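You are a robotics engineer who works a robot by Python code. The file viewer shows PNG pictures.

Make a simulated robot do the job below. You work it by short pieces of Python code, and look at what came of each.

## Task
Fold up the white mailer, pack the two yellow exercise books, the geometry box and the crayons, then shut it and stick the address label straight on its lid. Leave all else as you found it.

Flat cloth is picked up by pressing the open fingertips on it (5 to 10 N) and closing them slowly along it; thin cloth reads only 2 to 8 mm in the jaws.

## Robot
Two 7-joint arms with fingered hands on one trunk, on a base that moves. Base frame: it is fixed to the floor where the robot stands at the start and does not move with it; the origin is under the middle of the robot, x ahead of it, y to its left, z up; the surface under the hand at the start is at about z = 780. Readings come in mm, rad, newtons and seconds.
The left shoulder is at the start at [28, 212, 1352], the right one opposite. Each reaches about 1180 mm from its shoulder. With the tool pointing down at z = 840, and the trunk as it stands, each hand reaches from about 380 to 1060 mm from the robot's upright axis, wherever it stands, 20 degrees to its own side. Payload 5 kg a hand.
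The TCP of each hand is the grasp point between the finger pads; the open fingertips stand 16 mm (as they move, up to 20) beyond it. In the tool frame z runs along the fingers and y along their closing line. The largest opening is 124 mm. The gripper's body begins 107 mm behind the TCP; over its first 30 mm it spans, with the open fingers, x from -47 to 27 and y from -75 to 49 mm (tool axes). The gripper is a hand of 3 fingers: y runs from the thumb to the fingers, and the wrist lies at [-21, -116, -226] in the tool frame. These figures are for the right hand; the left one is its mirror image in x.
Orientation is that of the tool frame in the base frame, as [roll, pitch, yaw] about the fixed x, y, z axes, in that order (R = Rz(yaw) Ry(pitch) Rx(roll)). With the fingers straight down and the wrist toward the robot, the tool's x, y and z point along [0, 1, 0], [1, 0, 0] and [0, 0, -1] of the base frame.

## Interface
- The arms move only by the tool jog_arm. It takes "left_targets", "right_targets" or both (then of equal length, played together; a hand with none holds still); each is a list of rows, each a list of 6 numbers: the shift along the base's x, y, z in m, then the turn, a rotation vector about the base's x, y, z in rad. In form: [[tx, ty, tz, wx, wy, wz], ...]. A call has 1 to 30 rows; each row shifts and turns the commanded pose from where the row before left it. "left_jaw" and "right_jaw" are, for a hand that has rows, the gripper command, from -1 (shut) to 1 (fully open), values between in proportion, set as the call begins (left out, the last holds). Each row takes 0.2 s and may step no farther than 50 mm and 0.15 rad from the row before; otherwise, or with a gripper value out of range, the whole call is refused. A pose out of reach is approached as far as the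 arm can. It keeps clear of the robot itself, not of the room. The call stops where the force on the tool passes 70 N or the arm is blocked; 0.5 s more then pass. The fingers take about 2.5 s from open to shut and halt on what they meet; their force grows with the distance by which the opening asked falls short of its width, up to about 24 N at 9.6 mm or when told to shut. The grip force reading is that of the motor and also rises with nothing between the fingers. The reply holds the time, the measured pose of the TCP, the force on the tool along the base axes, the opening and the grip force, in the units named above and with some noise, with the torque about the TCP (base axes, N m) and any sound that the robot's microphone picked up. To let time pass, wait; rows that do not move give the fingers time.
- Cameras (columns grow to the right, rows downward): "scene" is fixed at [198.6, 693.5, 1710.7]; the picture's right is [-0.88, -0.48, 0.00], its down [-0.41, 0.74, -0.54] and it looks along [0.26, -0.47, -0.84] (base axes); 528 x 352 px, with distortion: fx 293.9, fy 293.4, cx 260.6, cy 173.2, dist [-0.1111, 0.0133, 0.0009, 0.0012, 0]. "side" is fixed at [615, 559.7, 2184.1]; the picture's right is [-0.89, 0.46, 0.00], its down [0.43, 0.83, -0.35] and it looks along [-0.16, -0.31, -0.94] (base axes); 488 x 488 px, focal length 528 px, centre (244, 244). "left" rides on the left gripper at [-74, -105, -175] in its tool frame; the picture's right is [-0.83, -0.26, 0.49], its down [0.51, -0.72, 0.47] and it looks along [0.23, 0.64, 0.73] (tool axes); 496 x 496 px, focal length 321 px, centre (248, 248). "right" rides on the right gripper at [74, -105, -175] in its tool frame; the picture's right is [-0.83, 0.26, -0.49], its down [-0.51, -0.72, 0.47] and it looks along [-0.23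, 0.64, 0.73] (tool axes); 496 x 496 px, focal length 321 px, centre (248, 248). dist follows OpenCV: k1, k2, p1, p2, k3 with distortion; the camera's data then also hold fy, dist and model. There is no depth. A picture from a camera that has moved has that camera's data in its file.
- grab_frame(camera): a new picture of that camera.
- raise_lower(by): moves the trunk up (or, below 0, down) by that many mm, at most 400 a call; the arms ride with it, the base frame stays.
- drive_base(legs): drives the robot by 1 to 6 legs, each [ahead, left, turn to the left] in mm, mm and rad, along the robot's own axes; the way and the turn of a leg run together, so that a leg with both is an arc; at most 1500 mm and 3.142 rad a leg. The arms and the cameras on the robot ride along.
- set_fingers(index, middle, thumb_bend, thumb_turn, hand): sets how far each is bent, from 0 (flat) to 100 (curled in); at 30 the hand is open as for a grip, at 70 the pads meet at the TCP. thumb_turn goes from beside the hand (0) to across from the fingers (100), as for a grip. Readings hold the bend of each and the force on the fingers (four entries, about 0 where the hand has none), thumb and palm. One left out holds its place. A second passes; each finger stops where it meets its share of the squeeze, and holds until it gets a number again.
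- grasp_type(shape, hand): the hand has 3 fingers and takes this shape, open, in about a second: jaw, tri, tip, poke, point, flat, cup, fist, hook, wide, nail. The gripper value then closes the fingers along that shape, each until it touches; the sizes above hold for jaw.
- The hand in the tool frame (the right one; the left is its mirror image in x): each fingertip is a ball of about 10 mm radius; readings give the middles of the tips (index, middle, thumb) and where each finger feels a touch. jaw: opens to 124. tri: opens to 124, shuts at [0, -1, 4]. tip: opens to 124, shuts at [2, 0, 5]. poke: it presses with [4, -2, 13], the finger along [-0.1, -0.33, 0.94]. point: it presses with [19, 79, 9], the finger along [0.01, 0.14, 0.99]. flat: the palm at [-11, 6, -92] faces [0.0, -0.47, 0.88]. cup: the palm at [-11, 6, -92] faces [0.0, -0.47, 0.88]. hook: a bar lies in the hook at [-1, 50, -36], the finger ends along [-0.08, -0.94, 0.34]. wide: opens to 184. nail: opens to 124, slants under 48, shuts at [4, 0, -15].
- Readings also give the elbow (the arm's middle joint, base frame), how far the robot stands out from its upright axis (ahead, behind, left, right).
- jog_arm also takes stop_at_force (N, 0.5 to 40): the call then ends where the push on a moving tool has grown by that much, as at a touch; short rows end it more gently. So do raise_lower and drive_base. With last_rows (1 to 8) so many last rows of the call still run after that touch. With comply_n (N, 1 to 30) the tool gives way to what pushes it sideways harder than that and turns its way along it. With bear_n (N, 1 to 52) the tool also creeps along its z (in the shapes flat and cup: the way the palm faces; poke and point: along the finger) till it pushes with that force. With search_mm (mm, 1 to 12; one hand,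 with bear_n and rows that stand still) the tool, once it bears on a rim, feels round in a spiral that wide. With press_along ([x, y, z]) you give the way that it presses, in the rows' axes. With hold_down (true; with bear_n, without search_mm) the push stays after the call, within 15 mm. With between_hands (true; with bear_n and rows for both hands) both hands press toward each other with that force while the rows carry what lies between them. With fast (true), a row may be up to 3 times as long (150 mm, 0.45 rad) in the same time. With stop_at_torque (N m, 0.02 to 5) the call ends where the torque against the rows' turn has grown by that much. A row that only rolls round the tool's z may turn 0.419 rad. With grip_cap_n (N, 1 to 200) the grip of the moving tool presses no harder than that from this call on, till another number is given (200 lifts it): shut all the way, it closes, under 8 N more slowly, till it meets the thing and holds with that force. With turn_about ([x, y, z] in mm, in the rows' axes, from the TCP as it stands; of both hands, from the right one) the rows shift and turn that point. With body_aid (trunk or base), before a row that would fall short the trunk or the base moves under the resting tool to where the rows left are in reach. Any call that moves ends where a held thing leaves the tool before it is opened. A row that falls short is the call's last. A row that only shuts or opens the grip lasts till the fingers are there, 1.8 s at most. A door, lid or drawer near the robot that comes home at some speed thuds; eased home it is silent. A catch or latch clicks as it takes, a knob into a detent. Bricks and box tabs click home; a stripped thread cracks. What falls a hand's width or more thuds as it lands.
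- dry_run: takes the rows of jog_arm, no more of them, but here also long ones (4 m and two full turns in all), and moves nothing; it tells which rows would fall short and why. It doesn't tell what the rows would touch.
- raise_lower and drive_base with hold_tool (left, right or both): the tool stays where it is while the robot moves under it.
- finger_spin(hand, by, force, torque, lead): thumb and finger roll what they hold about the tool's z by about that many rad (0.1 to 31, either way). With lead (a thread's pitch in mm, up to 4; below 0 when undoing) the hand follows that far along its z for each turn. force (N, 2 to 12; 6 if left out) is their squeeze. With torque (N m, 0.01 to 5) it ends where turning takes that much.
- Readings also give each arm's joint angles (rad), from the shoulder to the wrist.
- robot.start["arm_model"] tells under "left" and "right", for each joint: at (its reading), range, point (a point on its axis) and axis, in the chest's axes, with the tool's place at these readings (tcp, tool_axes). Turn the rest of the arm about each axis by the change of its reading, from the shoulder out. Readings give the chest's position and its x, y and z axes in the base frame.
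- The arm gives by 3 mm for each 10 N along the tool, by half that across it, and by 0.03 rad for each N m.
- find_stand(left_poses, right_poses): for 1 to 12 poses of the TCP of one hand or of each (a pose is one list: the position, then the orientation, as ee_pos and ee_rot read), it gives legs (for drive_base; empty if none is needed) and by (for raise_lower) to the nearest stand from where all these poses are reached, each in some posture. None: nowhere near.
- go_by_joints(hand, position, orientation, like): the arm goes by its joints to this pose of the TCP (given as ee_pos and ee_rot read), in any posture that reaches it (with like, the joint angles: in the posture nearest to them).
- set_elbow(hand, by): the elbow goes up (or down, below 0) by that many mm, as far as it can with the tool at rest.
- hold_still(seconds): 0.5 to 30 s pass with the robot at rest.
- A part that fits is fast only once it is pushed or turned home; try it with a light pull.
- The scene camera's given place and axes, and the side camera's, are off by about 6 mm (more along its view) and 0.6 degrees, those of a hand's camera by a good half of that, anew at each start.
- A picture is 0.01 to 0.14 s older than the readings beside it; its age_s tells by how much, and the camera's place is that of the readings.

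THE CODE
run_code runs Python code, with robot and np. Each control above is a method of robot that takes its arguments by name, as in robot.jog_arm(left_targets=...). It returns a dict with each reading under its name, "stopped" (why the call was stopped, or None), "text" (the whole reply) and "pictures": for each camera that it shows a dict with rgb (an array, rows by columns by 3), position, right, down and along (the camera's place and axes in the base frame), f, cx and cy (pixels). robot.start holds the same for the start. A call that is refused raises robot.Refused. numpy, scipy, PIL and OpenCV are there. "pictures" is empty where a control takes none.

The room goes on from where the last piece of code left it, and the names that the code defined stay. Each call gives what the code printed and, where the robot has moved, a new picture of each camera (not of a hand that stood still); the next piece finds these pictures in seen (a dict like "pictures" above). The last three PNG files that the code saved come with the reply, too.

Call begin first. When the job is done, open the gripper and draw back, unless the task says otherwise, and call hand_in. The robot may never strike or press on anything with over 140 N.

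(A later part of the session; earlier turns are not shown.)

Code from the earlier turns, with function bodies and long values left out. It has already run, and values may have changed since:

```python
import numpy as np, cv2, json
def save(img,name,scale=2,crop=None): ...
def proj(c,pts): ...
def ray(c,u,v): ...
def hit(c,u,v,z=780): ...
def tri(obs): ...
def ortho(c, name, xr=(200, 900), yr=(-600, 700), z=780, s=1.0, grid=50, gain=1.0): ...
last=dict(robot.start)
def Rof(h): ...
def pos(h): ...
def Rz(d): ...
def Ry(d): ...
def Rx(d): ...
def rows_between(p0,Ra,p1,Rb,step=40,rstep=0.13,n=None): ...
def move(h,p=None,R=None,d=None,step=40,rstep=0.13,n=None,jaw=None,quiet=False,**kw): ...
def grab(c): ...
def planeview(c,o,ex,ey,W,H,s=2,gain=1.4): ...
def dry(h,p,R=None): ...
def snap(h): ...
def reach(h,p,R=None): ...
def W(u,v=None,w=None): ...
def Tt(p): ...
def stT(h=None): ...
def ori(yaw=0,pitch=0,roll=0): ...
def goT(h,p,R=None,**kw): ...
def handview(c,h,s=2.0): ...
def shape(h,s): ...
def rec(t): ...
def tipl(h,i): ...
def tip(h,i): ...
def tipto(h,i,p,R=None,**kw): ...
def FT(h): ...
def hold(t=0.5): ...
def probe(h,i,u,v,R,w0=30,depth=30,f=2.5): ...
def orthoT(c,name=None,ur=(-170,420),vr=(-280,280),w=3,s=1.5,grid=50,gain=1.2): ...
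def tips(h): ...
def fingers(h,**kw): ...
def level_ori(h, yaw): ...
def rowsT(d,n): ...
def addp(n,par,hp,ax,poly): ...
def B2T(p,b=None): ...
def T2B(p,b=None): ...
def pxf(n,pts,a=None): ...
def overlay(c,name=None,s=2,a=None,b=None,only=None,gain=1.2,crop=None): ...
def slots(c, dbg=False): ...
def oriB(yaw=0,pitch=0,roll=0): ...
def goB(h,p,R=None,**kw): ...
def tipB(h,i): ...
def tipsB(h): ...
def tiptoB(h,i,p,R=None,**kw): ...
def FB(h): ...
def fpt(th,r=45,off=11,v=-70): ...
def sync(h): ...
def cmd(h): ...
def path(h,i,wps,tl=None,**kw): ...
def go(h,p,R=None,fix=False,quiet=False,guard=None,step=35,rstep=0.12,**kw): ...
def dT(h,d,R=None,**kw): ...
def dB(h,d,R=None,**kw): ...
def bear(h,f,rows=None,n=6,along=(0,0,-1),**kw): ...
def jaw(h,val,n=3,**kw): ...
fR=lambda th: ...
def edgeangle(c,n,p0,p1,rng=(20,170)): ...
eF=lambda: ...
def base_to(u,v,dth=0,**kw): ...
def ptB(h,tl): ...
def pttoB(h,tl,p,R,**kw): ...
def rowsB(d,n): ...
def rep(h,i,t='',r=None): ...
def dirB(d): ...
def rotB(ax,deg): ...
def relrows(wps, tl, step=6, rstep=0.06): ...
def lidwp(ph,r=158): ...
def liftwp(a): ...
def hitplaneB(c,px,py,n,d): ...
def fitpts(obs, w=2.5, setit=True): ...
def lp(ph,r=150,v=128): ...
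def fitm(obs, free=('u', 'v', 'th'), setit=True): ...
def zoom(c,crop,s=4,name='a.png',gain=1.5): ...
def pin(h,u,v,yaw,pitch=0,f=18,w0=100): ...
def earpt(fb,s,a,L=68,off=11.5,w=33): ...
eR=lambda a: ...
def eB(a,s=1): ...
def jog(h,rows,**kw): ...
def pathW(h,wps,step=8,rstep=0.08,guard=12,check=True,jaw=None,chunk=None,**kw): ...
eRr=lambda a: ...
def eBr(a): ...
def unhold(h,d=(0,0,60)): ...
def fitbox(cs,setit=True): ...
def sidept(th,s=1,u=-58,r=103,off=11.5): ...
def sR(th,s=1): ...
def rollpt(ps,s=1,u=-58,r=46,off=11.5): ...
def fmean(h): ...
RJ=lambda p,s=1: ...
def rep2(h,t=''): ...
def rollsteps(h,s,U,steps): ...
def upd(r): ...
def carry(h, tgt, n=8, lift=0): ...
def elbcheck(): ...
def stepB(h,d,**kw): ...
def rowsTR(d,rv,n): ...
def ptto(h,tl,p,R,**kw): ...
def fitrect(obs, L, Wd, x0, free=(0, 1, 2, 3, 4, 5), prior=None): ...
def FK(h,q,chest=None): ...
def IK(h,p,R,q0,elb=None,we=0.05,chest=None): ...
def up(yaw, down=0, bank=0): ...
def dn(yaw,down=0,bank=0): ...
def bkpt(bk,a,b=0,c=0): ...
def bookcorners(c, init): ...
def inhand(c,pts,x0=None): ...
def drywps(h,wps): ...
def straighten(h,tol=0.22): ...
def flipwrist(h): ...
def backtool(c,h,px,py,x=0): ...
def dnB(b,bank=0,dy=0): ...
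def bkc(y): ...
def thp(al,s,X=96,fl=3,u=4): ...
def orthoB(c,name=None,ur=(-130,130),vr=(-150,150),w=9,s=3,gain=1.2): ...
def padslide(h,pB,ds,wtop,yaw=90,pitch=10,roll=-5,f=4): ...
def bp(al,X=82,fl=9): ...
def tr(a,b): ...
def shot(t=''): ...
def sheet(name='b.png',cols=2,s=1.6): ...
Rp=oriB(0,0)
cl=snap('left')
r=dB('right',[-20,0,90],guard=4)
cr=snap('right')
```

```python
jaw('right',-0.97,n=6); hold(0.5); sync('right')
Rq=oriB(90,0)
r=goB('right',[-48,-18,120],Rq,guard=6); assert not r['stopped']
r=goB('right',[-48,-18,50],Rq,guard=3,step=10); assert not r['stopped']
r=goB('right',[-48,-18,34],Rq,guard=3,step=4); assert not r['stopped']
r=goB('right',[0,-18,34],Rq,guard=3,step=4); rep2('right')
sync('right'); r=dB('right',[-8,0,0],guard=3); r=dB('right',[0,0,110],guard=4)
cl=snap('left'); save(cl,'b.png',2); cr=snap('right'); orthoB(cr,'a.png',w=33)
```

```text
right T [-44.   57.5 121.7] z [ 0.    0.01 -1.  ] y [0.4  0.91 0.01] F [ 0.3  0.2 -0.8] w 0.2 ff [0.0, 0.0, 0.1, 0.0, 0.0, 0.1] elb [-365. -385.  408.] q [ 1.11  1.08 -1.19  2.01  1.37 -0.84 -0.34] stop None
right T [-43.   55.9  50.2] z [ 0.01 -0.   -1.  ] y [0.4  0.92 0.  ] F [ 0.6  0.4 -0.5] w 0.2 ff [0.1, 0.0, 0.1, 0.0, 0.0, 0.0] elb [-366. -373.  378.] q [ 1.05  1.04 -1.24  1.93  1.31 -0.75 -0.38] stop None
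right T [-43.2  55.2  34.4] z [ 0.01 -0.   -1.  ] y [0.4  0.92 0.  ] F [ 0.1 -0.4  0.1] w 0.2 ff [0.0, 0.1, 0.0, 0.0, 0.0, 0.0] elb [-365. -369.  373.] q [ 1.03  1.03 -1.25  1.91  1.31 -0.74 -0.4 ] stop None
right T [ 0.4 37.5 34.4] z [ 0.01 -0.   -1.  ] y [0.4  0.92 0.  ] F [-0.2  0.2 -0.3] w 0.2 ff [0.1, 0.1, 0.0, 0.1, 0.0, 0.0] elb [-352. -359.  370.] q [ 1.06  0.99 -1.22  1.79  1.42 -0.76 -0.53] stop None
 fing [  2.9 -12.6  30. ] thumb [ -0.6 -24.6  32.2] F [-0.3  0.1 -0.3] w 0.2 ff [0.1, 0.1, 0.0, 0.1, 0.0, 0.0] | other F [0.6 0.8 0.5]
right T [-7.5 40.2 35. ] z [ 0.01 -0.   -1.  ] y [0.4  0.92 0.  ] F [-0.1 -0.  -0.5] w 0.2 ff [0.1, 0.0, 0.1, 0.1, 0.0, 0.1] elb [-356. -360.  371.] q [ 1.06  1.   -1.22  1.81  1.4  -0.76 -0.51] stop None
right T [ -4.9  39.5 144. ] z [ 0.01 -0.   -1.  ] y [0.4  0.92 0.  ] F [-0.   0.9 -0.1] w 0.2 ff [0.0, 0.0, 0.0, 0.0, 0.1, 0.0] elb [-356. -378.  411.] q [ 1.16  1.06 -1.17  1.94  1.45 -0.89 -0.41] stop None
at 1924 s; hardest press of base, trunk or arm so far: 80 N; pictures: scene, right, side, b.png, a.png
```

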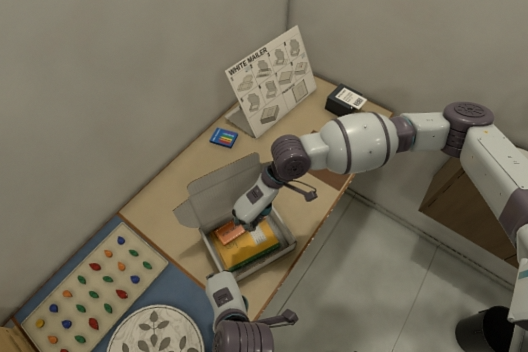

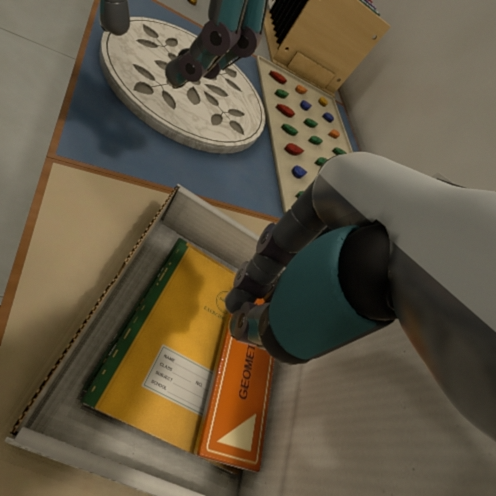

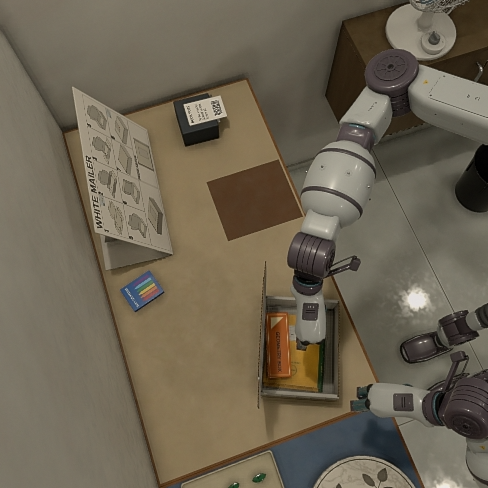

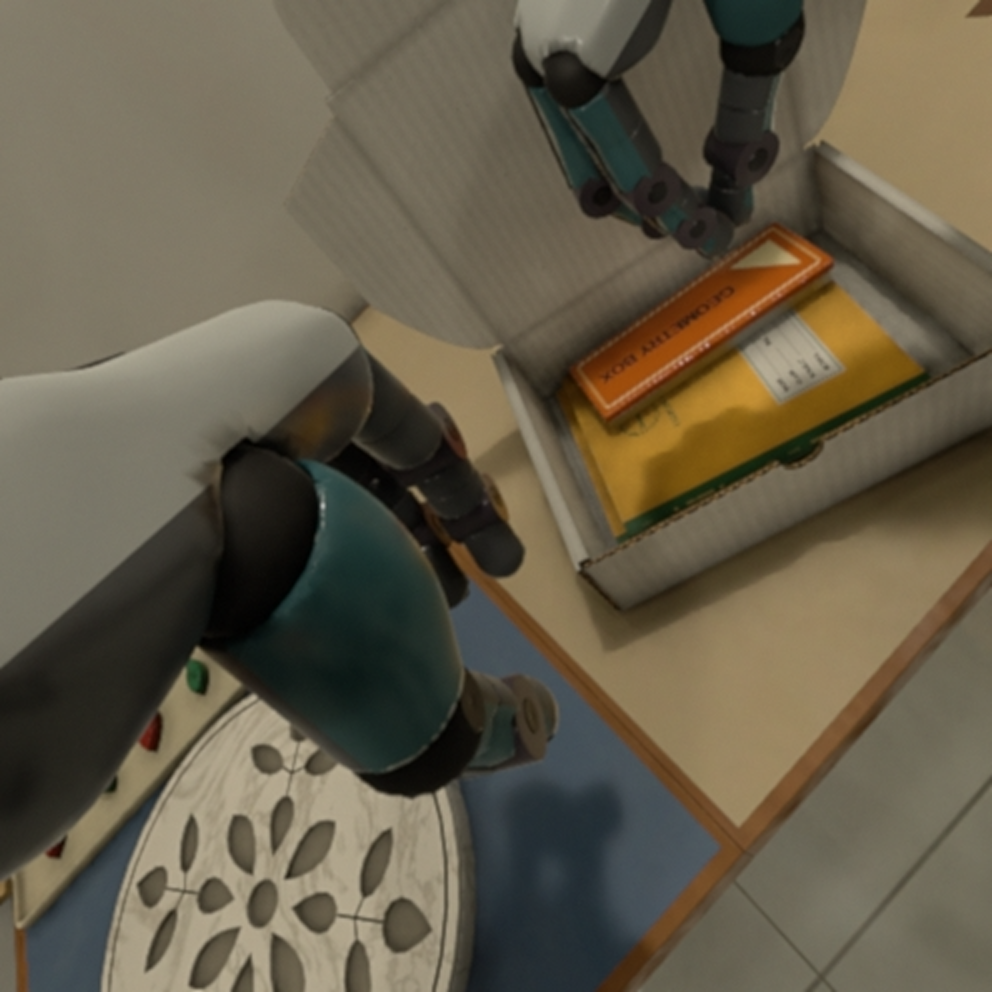

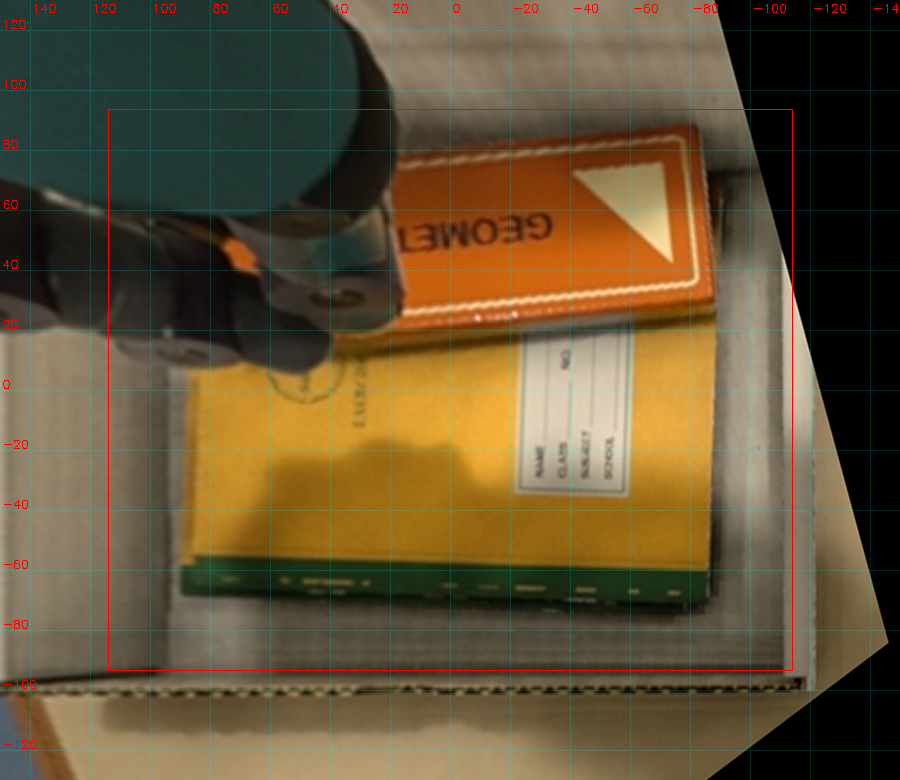

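```python
r=goB('right',[-18,36,60],Rq,guard=3,step=12); assert not r['stopped']
r=goB('right',[-18,36,34],Rq,guard=3,step=5); assert not r['stopped']
r=goB('right',[8,36,34],Rq,guard=2.5,step=3); rep2('right')
sync('right'); r=dB('right',[-10,0,0],guard=3); r=dB('right',[-5,-30,110],guard=4)
cr=snap('right'); orthoB(cr,'a.png',w=33)
wps=[(W(B2T([-20,-180,170])),oriB(60,0)),(W([0,-280,170]),ori(10,0)),(W([180,-230,170]),ori(10,5)),(W([300,-220,120]),ori(10,5))]
print(drywps('right',wps))
c=grab('side'); orthoT(c,'b.png',ur=(150,450),vr=(-400,-100),w=12,s=3)
```

```text
right T [ 5.6 92.9 60.7] z [ 0.    0.01 -1.  ] y [0.4  0.92 0.01] F [-0.7  0.5  0.6] w 0.2 ff [0.0, 0.0, 0.0, 0.1, 0.1, 0.0] elb [-323. -333.  367.] q [ 1.12  0.92 -1.25  1.82  1.34 -0.8  -0.39] stop None
right T [ 7.  91.1 35.8] z [ 0.    0.01 -1.  ] y [0.4  0.92 0.01] F [-0.9  0.6  0.3] w 0.2 ff [0.0, 0.0, 0.0, 0.0, 0.0, 0.0] elb [-325. -331.  356.] q [ 1.09  0.91 -1.25  1.79  1.33 -0.78 -0.41] stop None
right T [30.4 82.  35.5] z [ 0.    0.01 -1.  ] y [0.4  0.92 0.01] F [-0.7 -0.2 -0.1] w 0.2 ff [0.0, 2.7, 0.1, 0.0, 0.1, 0.0] elb [-318. -325.  352.] q [ 1.11  0.89 -1.24  1.72  1.39 -0.79 -0.48] stop None
 fing [12.6 39.2 30.8] thumb [ 8.8 28.3 33.2] F [-0.5 -0.4 -0.1] w 0.2 ff [0.0, 2.7, 0.1, 0.0, 0.1, 0.0] | other F [-0.1  0.3  0.7]
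right T [20.2 87.3 34.6] z [-0. -0. -1.] y [ 0.4   0.92 -0.  ] F [-0.5  0.5 -0.8] w 0.2 ff [0.1, 0.0, 0.0, 0.1, 0.0, 0.0] elb [-318. -325.  355.] q [ 1.1   0.89 -1.24  1.74  1.36 -0.8  -0.45] stop None
right T [  3.2  62.1 144.9] z [-0. -0. -1.] y [ 0.4   0.92 -0.  ] F [-0.6 -0.1 -0.6] w 0.2 ff [0.1, 0.0, 0.0, 0.1, 0.1, 0.1] elb [-336. -364.  404.] q [ 1.19  1.01 -1.18  1.91  1.44 -0.91 -0.38] stop None
11
every row is in reach
right fingertips at the last pose, as now bent (base frame): [[653.0, 125.0, 895.0], [651.0, 100.0, 896.0], [641.0, 115.0, 896.0]]
at 1942 s; hardest press of base, trunk or arm so far: 80 N; pictures: scene, right, side, a.png, b.png
```

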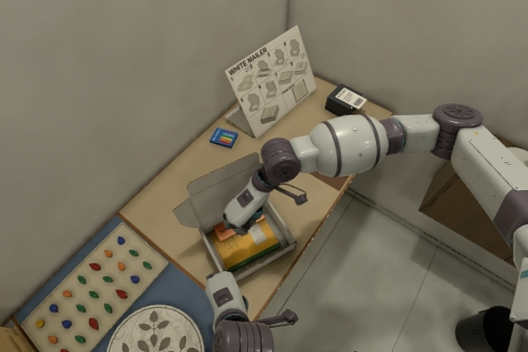

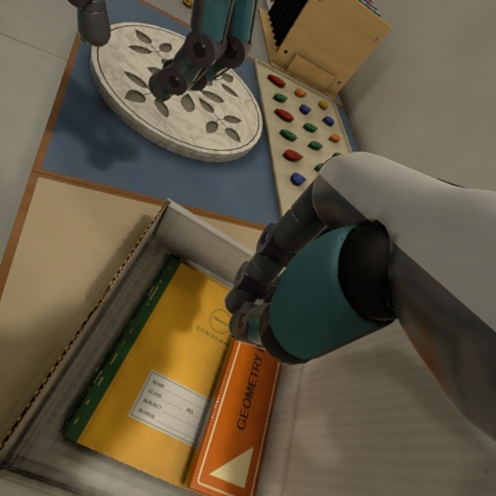

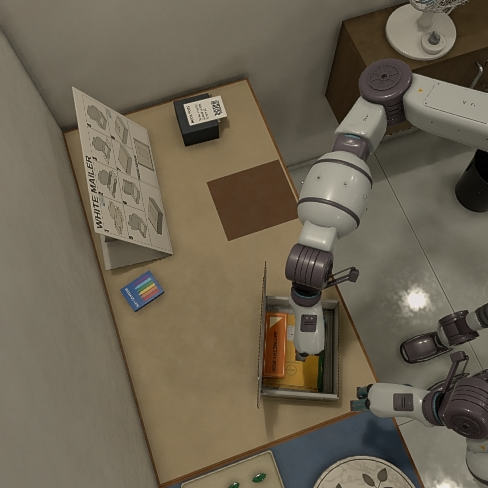

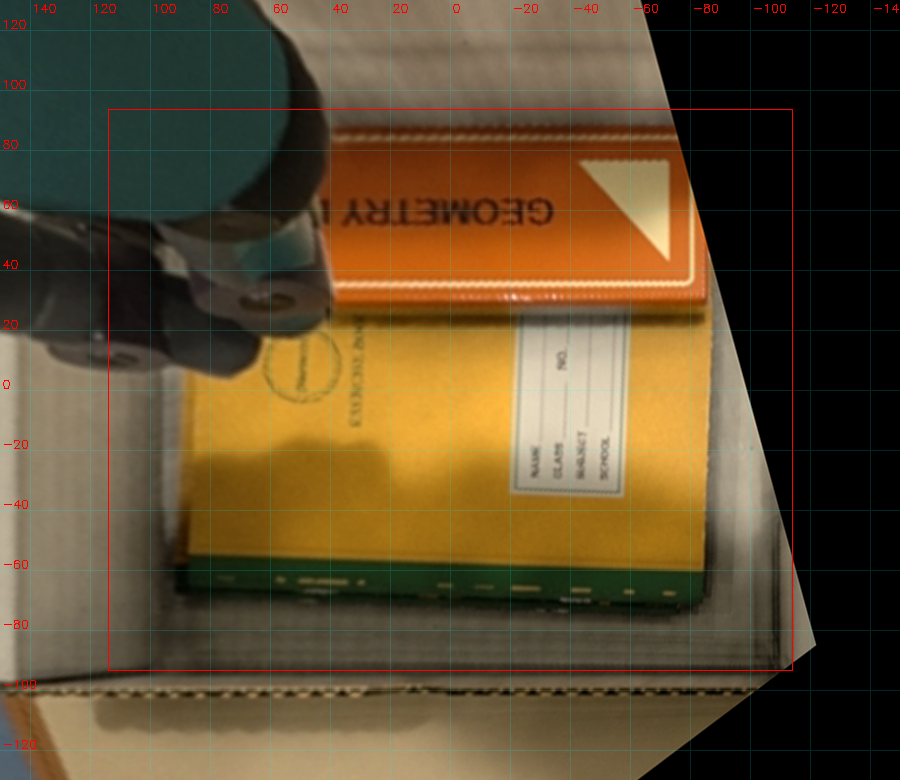

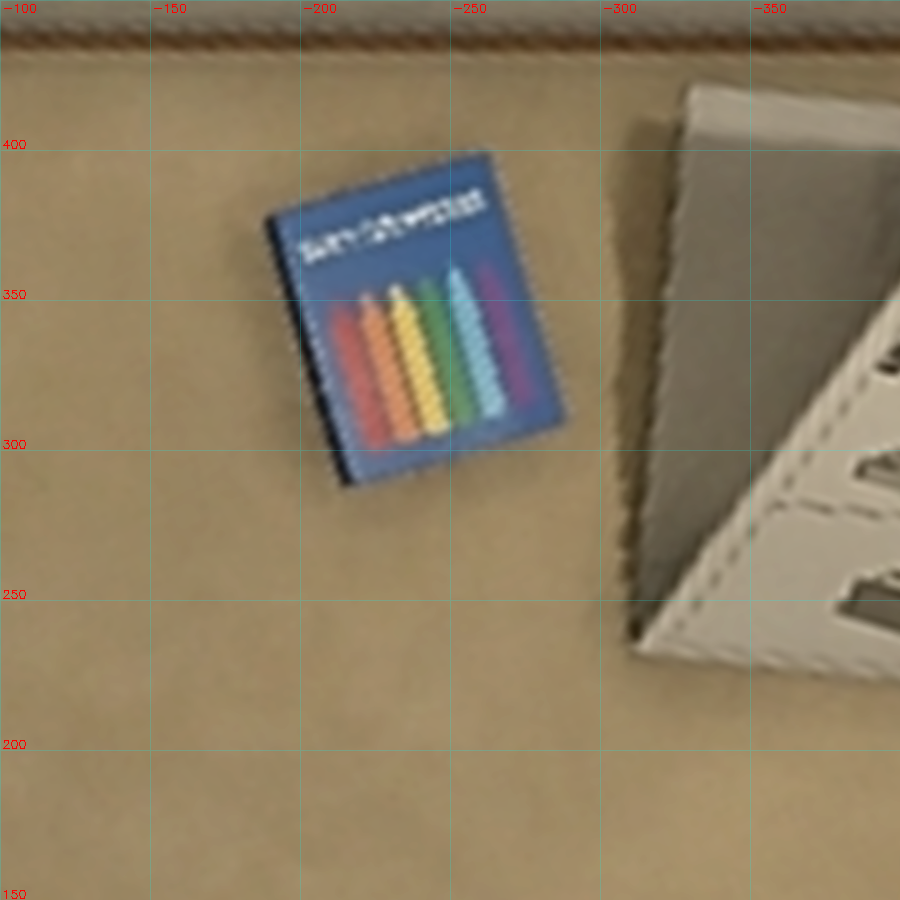

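```python
sync('right')
for p_,R_ in wps[:2]:
    r=pathW('right',[(p_,R_)],step=25,rstep=0.1,guard=10,chunk=60); assert not r['stopped']
stT()
sync('left'); r=dT('left',[0,50,0],guard=8)
base_to(-520,235); stT(); elbcheck()
r=goT('right',[200,-230,150],ori(16,0),guard=8,chunk=60); assert not r['stopped']
r=goT('right',[300,-240,120],ori(16,0),guard=6,chunk=60); assert not r['stopped']
k1=snap('right'); orthoT(k1,'a.png',ur=(200,470),vr=(-400,-100),w=13,s=3)
```

```text
left T [-92.1 241.9 174.7] z [ 0. -0. -1.] y [ 0.92 -0.38  0.  ] F [ 0.  -0.1 -0.3] w 38.0 ff [0.0, 0.1, 0.1, 0.1, 0.0, 0.0] elb [-358.  667.  205.] q [ 0.77  0.53 -0.84  2.3   0.41 -1.6   0.68] stop None
right T [   2.3 -282.5  169.1] z [ 0.  0. -1.] y [0.99 0.17 0.  ] F [ 0.7  0.5 -0.9] w 0.2 ff [0.0, 0.0, 0.1, 0.1, 0.0, 0.0] elb [-510. -453.  530.] q [ 1.01  1.5  -1.08  1.87  1.2  -0.65  0.36] stop None
left T [-90.5 294.  176.2] z [ 0. -0. -1.] y [ 0.92 -0.38  0.  ] F [-0.3  0.2  0. ] w 38.0 ff [0.1, 0.0, 0.1, 0.0, 0.0, 0.0] elb [-381.  712.  219.] q [ 0.73  0.64 -0.76  2.33  0.48 -1.54  0.65] stop None
base [-516.9  234.2    0. ] 0.7 None [665.0, 260.0, 571.0, 763.0]
left T [  3.7 294.7 176.9] z [ 0. -0. -1.] y [ 0.92 -0.38  0.  ] F [ 0.4 -0.3 -0.1] w 38.0 ff [0.0, 0.0, 0.0, 0.1, 0.0, 0.1] elb [-288.  716.  219.] q [ 0.73  0.64 -0.76  2.33  0.48 -1.54  0.65] stop None
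right T [  94.9 -281.9  167.9] z [ 0.  0. -1.] y [0.99 0.17 0.  ] F [-0.2  1.   0.2] w 0.2 ff [0.1, 0.0, 0.0, 0.0, 0.1, 0.0] elb [-423. -453.  529.] q [ 1.01  1.5  -1.08  1.88  1.19 -0.65  0.36] stop None
right T [ 199.5 -229.8  150.9] z [ 0. -0. -1.] y [0.96 0.27 0.  ] F [-0.2 -0.2  0.2] w 0.2 ff [0.0, 0.1, 0.1, 0.0, 0.0, 0.0] elb [-326. -418.  450.] q [ 1.1   1.23 -1.04  1.65  1.23 -0.78  0.16] stop None
right T [ 299.2 -239.1  119.2] z [ 0. -0. -1.] y [0.96 0.27 0.  ] F [-0.8  0.3 -0.1] w 0.2 ff [0.0, 0.1, 0.0, 0.0, 0.1, 0.1] elb [-238. -360.  410.] q [ 1.19  1.01 -1.04  1.3   1.29 -0.81 -0.05] stop None
at 1979 s; hardest press of base, trunk or arm so far: 80 N; pictures: scene, right, left, side, a.png
```

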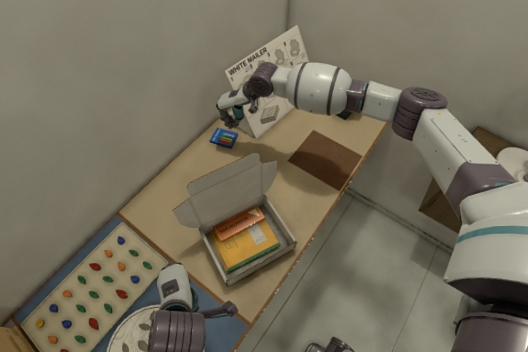

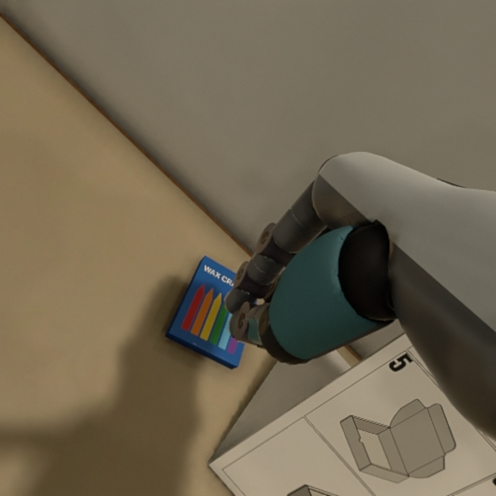

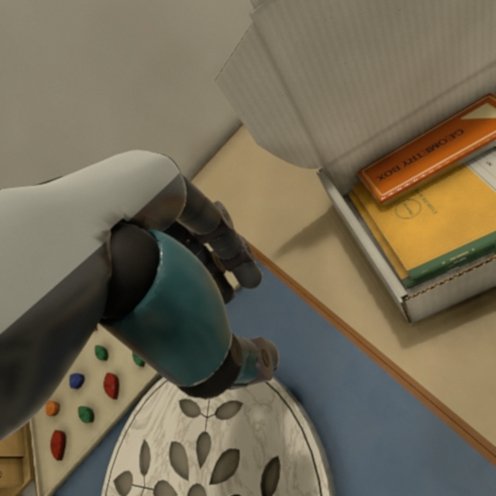

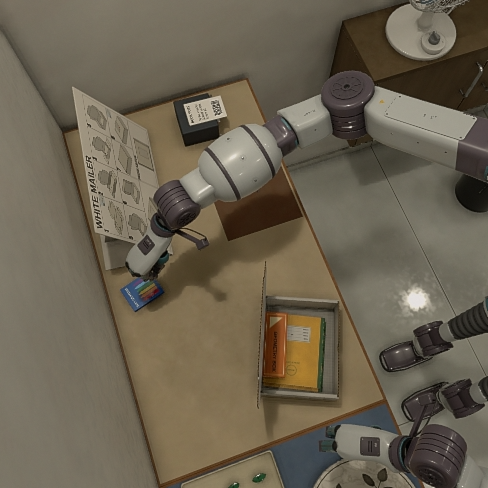

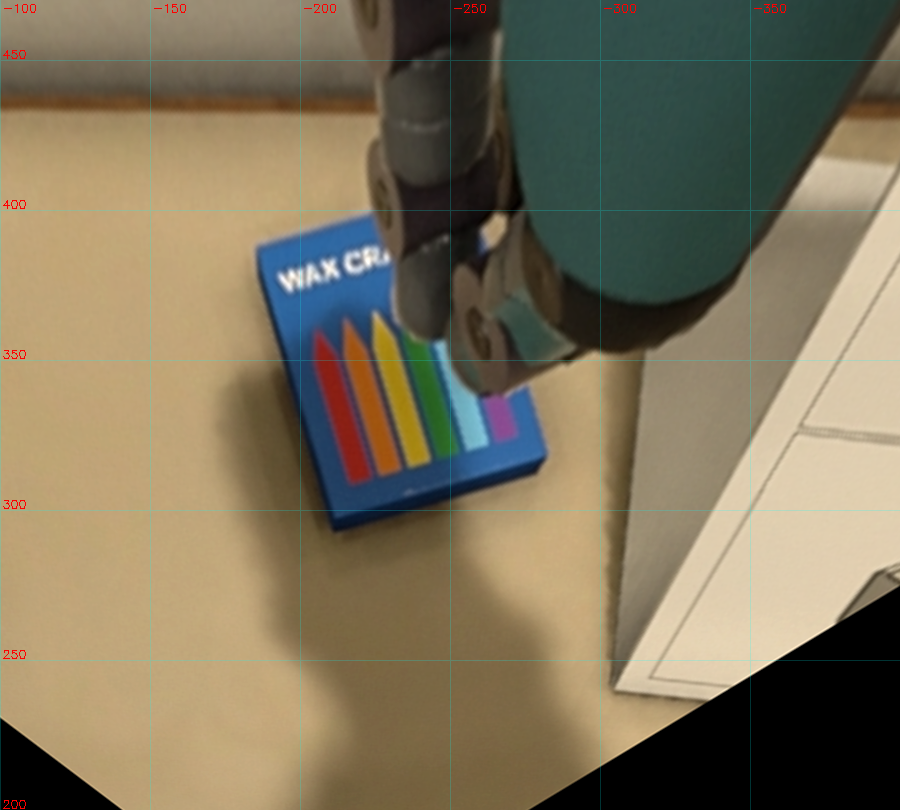

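```python
kc=np.array([351.5,-234.]); ky=15.4; ax=np.array([np.cos(np.radians(ky)),np.sin(np.radians(ky))]); lf=np.array([-ax[1],ax[0]])
kp=kc-2*ax+2*lf; Rg=ori(ky,0)
jaw('right',107/62-1,n=6); hold(0.5); sync('right'); print(last['right_fingertips'])
r=goT('right',[kp[0],kp[1],60],Rg,guard=3,step=8,fix=True); assert not r['stopped']
k2=snap('right'); orthoT(k2,'a.png',ur=(230,470),vr=(-400,-100),w=16,s=3)
r=goT('right',[kp[0],kp[1],17.5],Rg,guard=3,step=4); print(r['stopped'],last['right_finger forces'],tips('right').round(1)); assert not r['stopped']
ims=[]
for op,cap in [(97,6),(91,6),(86,6),(82,9)]:
    jaw('right',op/62-1,n=1,grip_cap_n=cap); shot(op)
sheet()
```

```text
[[9.1, 63.5, 5.3], [-15.8, 63.0, 5.6], [0.2, -64.5, 4.0]]
right T [ 348.4 -232.6   59.8] z [-0.  0. -1.] y [ 0.97  0.26 -0.  ] F [0.1 0.2 0.2] w 106.8 ff [0.1, 0.0, 0.0, 0.0, 0.0, 0.0] elb [-192. -311.  380.] q [ 1.21  0.84 -1.06  1.04  1.33 -0.75 -0.18] stop None
right T [ 349.1 -233.4   16.3] z [-0.  0. -1.] y [ 0.97  0.26 -0.  ] F [-1.  -0.2  0.6] w 106.8 ff [0.0, 0.0, 0.0, 0.1, 0.0, 0.0] elb [-187. -293.  356.] q [ 1.17  0.8  -1.04  0.96  1.35 -0.71 -0.25] stop None
None [0.0, 0.0, 0.0, 0.1, 0.0, 0.0] [[ 408.1 -208.2   10.9]
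 [ 414.  -232.4   10.5]
 [ 286.7 -249.9   12.4]]
97 96.5 [0.5, 0.0, 0.0, 0.0, 0.4, 0.0] [[8.0, 48.0, 4.7], None, [0.7, -46.8, 3.8]] [-0.1 -0.2  0. ] 1991.8
91 90.8 [3.1, 1.7, 0.0, 0.0, 4.9, 0.0] [[7.4, 46.4, 5.1], [-15.5, 47.7, 5.2], [-0.1, -48.2, 4.4]] [0.2 0.4 1.3] 1992.7
86 92.7 [3.2, 2.3, 0.0, 0.0, 5.5, 0.0] [[7.6, 46.6, 5.0], [-15.8, 48.1, 5.2], [0.3, -48.7, 4.7]] [0.  0.  0.4] 1993.2
82 88.9 [5.9, 3.2, 0.0, 0.0, 9.0, 0.0] [[10.4, 47.2, 5.0], [-16.2, 47.7, 5.0], [0.1, -47.9, 2.7]] [-0.5 -0.9  1.3] 1993.7
at 1994 s; hardest press of base, trunk or arm so far: 80 N; pictures: scene, right, side, a.png, b.png
```

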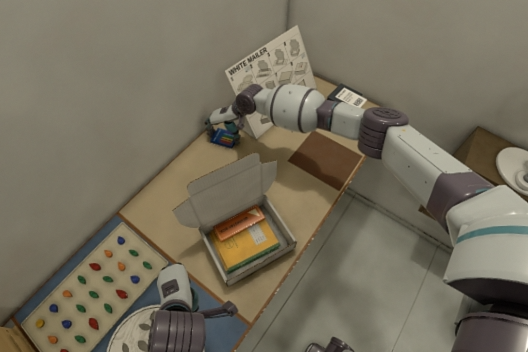

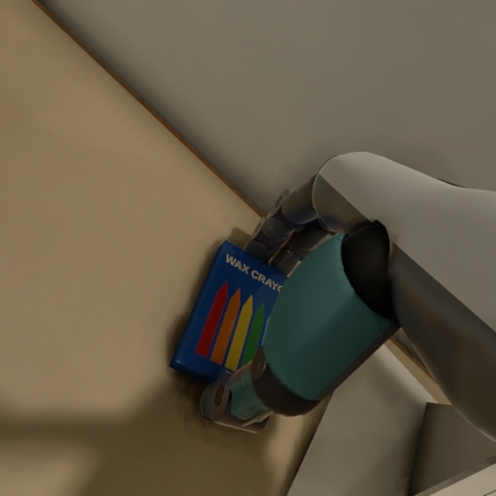

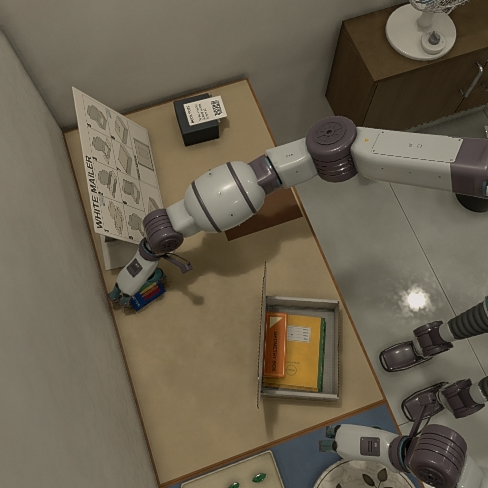

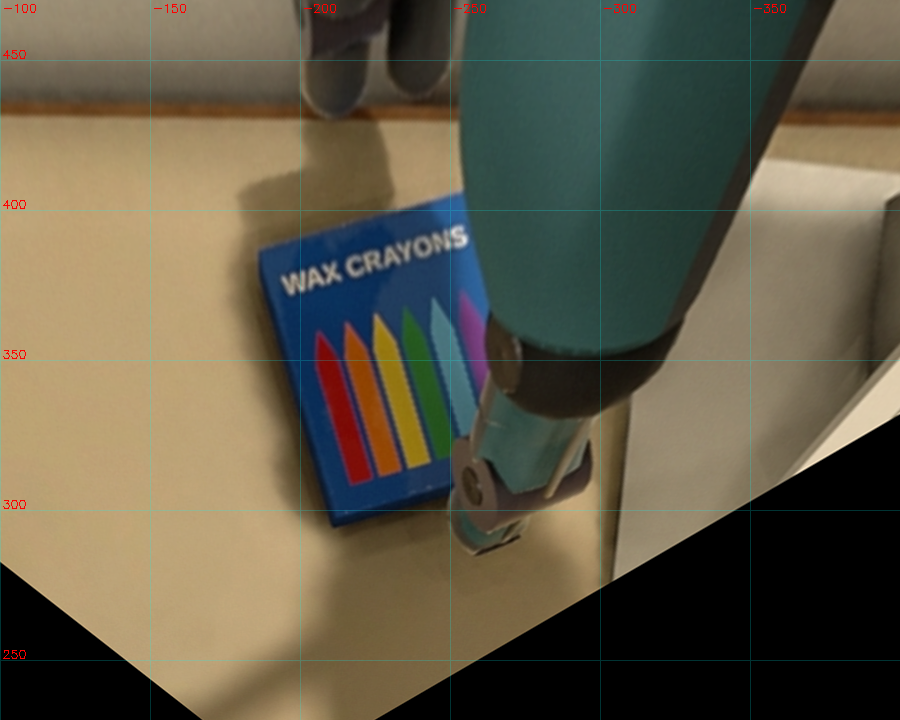

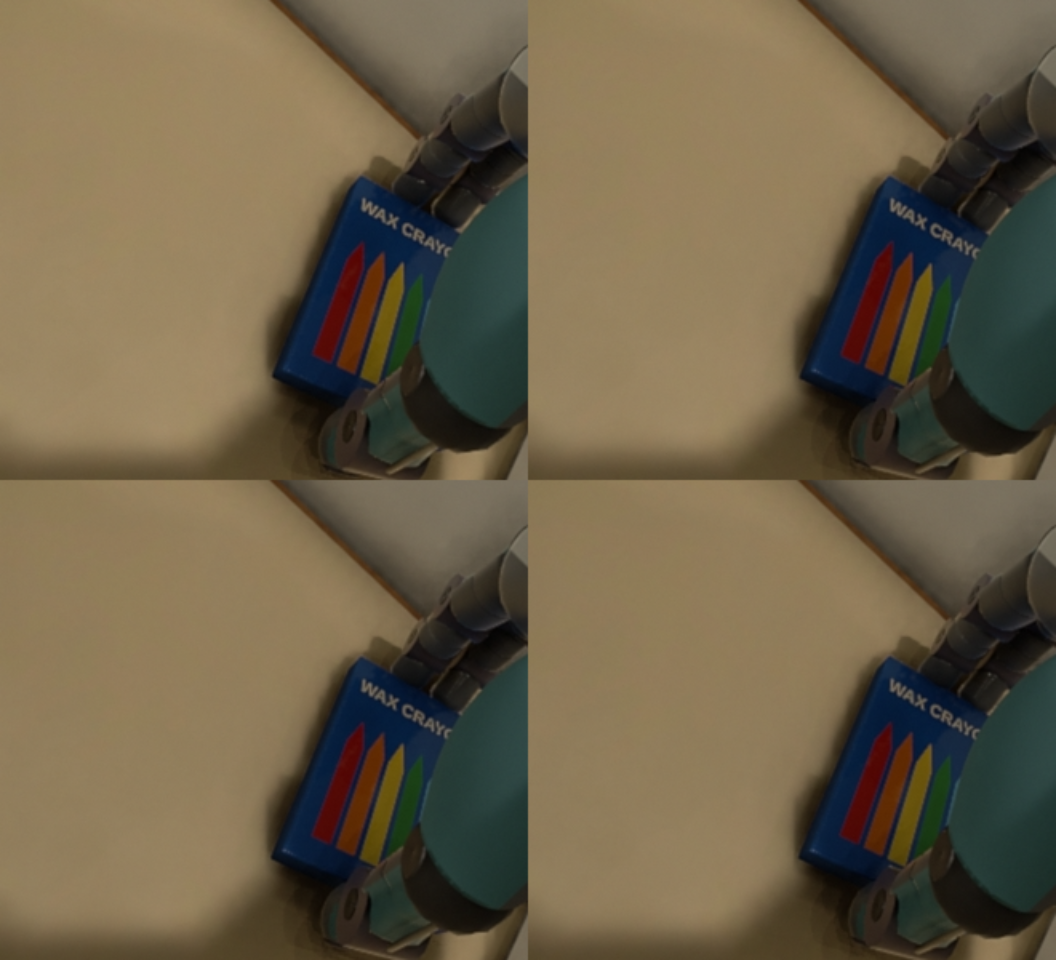

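```python
sync('right'); ims=[]
r=pathW('right',[(pos('right')+[0,0,15],Rg)],step=4,guard=None); shot('lift'); assert not r['stopped']
Rq=oriB(90,0)
wps=[(W([280,-240,45]),ori(15,0)),(W([90,-285,55]),ori(15,0)),(W([-60,-240,105]),ori(45,0)),(W(B2T([-25,-120,108])),Rq),(W(B2T([-15,0,100])),Rq)]
t=drywps('right',wps); print(t); assert 'every row' in t
for p_,R_ in wps:
    r=pathW('right',[(p_,R_)],step=20,rstep=0.1,guard=None,chunk=80); stT('right'); assert not r['stopped']
hold(0.5); cr=snap('right'); overlay(cr,'b.png',2,only=['F','B','oR','oL','base']); cl=snap('left'); save(cl,'a.png',2)
```

```text
lift 88.9 [6.0, 3.1, 0.0, 0.1, 9.1, 0.1] [[9.0, 46.9, 4.6], [-15.8, 46.7, 4.8], [0.4, -48.0, 3.0]] [ 0.7 -0.4 -0.3] 1995.0
11
every row is in reach
right fingertips at the last pose, as now bent (base frame): [[400.0, 483.0, 876.0], [421.0, 471.0, 876.0], [351.0, 384.0, 878.0]]
right T [ 280.  -240.    45.7] z [ 0. -0. -1.] y [0.97 0.26 0.  ] F [ 0.4  0.7 -0.2] w 89.9 ff [5.6, 3.7, 0.1, 0.0, 9.6, 0.0] elb [-251. -359.  385.] q [ 1.1   0.99 -1.06  1.28  1.27 -0.7  -0.04] stop None
right T [  89.9 -284.3   56.7] z [ 0. -0. -1.] y [0.97 0.26 0.  ] F [ 0.3  0.  -0.8] w 91.0 ff [5.9, 3.7, 0.0, 0.1, 9.7, 0.0] elb [-398. -443.  483.] q [ 0.85  1.4  -1.08  1.73  1.2  -0.48  0.19] stop None
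right T [ -60.8 -239.   105.4] z [-0. -0. -1.] y [ 0.7   0.71 -0.  ] F [-0.8  0.5 -1.6] w 88.3 ff [5.8, 4.0, 0.0, 0.0, 9.9, 0.0] elb [-470. -456.  585.] q [ 0.77  1.67 -1.13  2.01  1.91 -0.42 -0.79] stop None
right T [-63.7 -45.9 112. ] z [-0.01 -0.   -1.  ] y [ 0.4   0.91 -0.  ] F [-0.1  0.6 -0.6] w 89.7 ff [6.1, 3.6, 0.0, 0.0, 9.7, 0.1] elb [-399. -444.  481.] q [ 0.87  1.4  -1.11  2.18  1.49 -0.68 -0.53] stop None
right T [ -6.6  60.1 101.6] z [-0.01 -0.   -1.  ] y [ 0.41  0.91 -0.  ] F [-0.3  0.1 -0.5] w 91.8 ff [5.8, 3.8, 0.0, 0.0, 9.6, 0.1] elb [-315. -391.  394.] q [ 0.94  1.12 -1.1   2.12  1.26 -0.84 -0.28] stop None
at 2010 s; hardest press of base, trunk or arm so far: 80 N; pictures: scene, right, side, b.png, a.png
```

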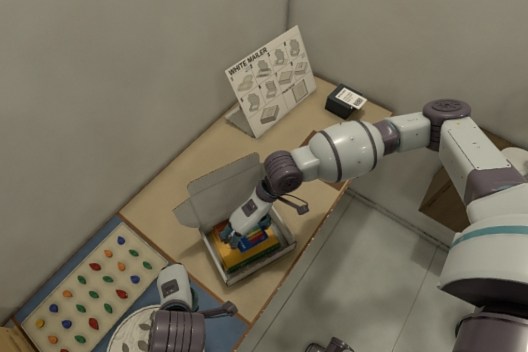

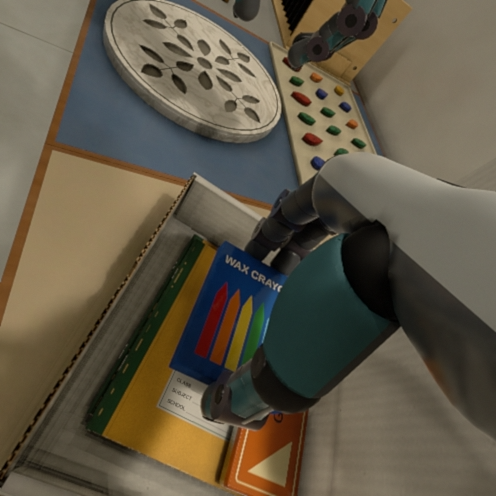

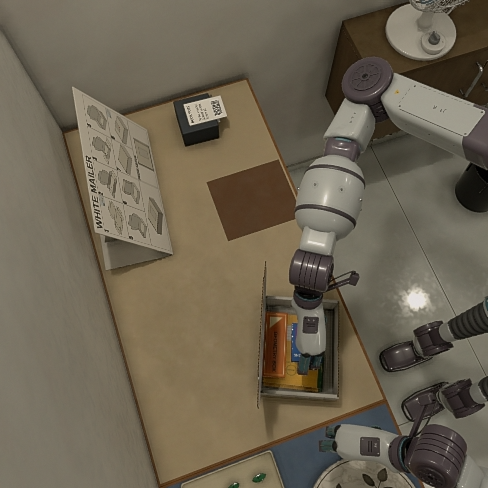

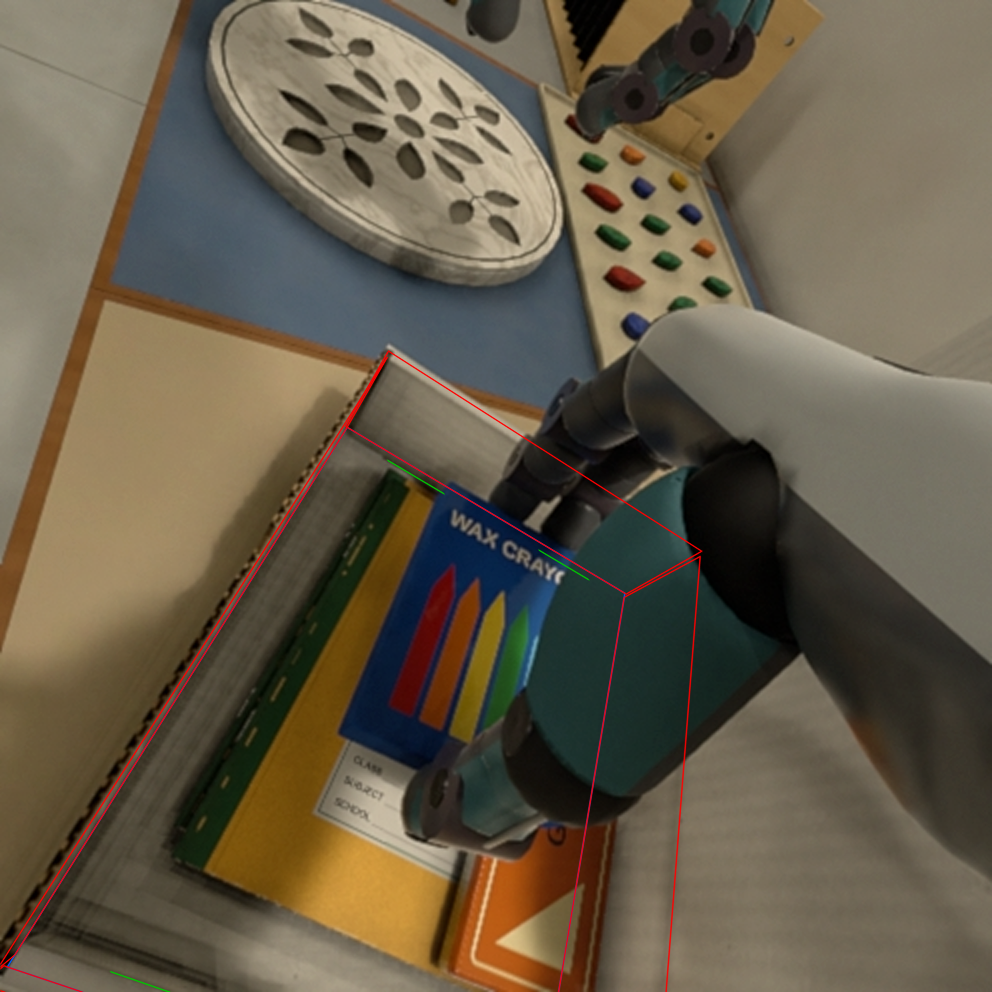

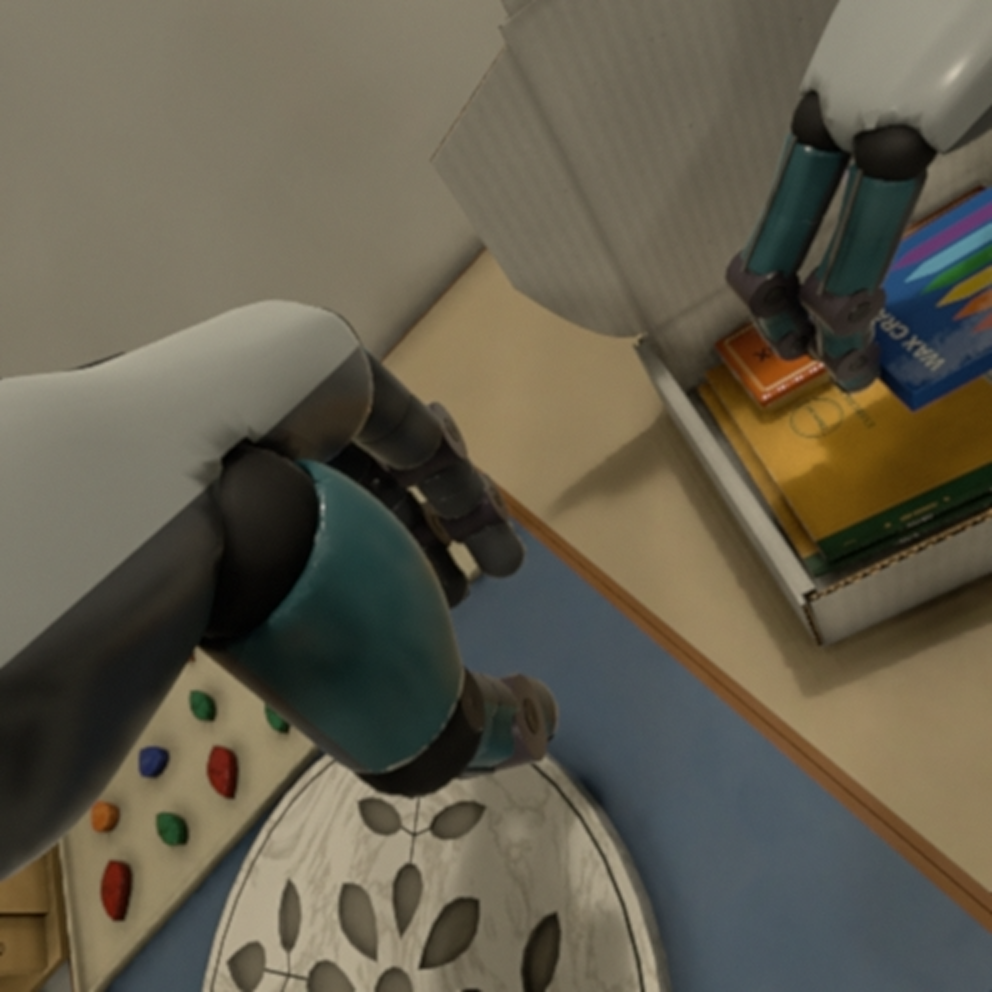

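```python
r=goB('right',[-17,0,42],Rq,guard=3,step=8); assert not r['stopped']
r=goB('right',[-17,0,28],Rq,guard=2.5,step=2); print(T2B(Tt(pos('right'))).round(1))
jaw('right',104/62-1,n=3); hold(0.5); rep2('right'); sync('right')
r=dB('right',[0,0,40],guard=3,step=6); r=dB('right',[-10,30,110],guard=4)
cr=snap('right'); orthoB(cr,'a.png',w=31); save(cr,'b.png',2)
```

```text
right T [-7.5 59.9 43.1] z [-0. -0. -1.] y [ 0.4   0.92 -0.  ] F [ 0.  -0.8  0.1] w 90.2 ff [5.6, 4.0, 0.0, 0.0, 9.6, 0.0] elb [-313. -381.  370.] q [ 0.9   1.08 -1.14  2.05  1.21 -0.76 -0.32] stop None
right T [-8.  60.2 30.8] z [-0.  0. -1.] y [0.4  0.91 0.  ] F [0.4 0.2 1.9] w 92.2 ff [5.4, 3.9, 0.0, 0.0, 9.3, 0.0] elb [-315. -378.  361.] q [ 0.88  1.07 -1.15  2.03  1.2  -0.75 -0.33] stop None
[-17.4  -0.3  30.8]
 fing [-13.4  60.5  25.5] thumb [-17.6 -62.4  26.2] F [-0.4  1.   0.6] w 103.4 ff [0.1, 0.3, 0.1, 0.0, 0.0, 0.0] | other F [ 0.8 -0.3 -0.1]
right T [-7.2 61.4 69.1] z [-0.  0. -1.] y [ 0.4   0.91 -0.  ] F [-0.1 -0.2 -0.1] w 105.2 ff [0.0, 0.0, 0.0, 0.0, 0.0, 0.1] elb [-319. -386.  378.] q [ 0.92  1.1  -1.12  2.08  1.23 -0.8  -0.3 ] stop None
right T [ -5.9  94.4 179.6] z [-0.  0. -1.] y [ 0.4   0.91 -0.  ] F [ 0.5 -0.3 -0.4] w 105.2 ff [0.0, 0.1, 0.1, 0.0, 0.0, 0.0] elb [-284. -384.  404.] q [ 1.06  1.09 -1.06  2.21  1.28 -0.97 -0.14] stop None
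at 2028 s; hardest press of base, trunk or arm so far: 80 N; pictures: scene, right, side, a.png, b.png
```

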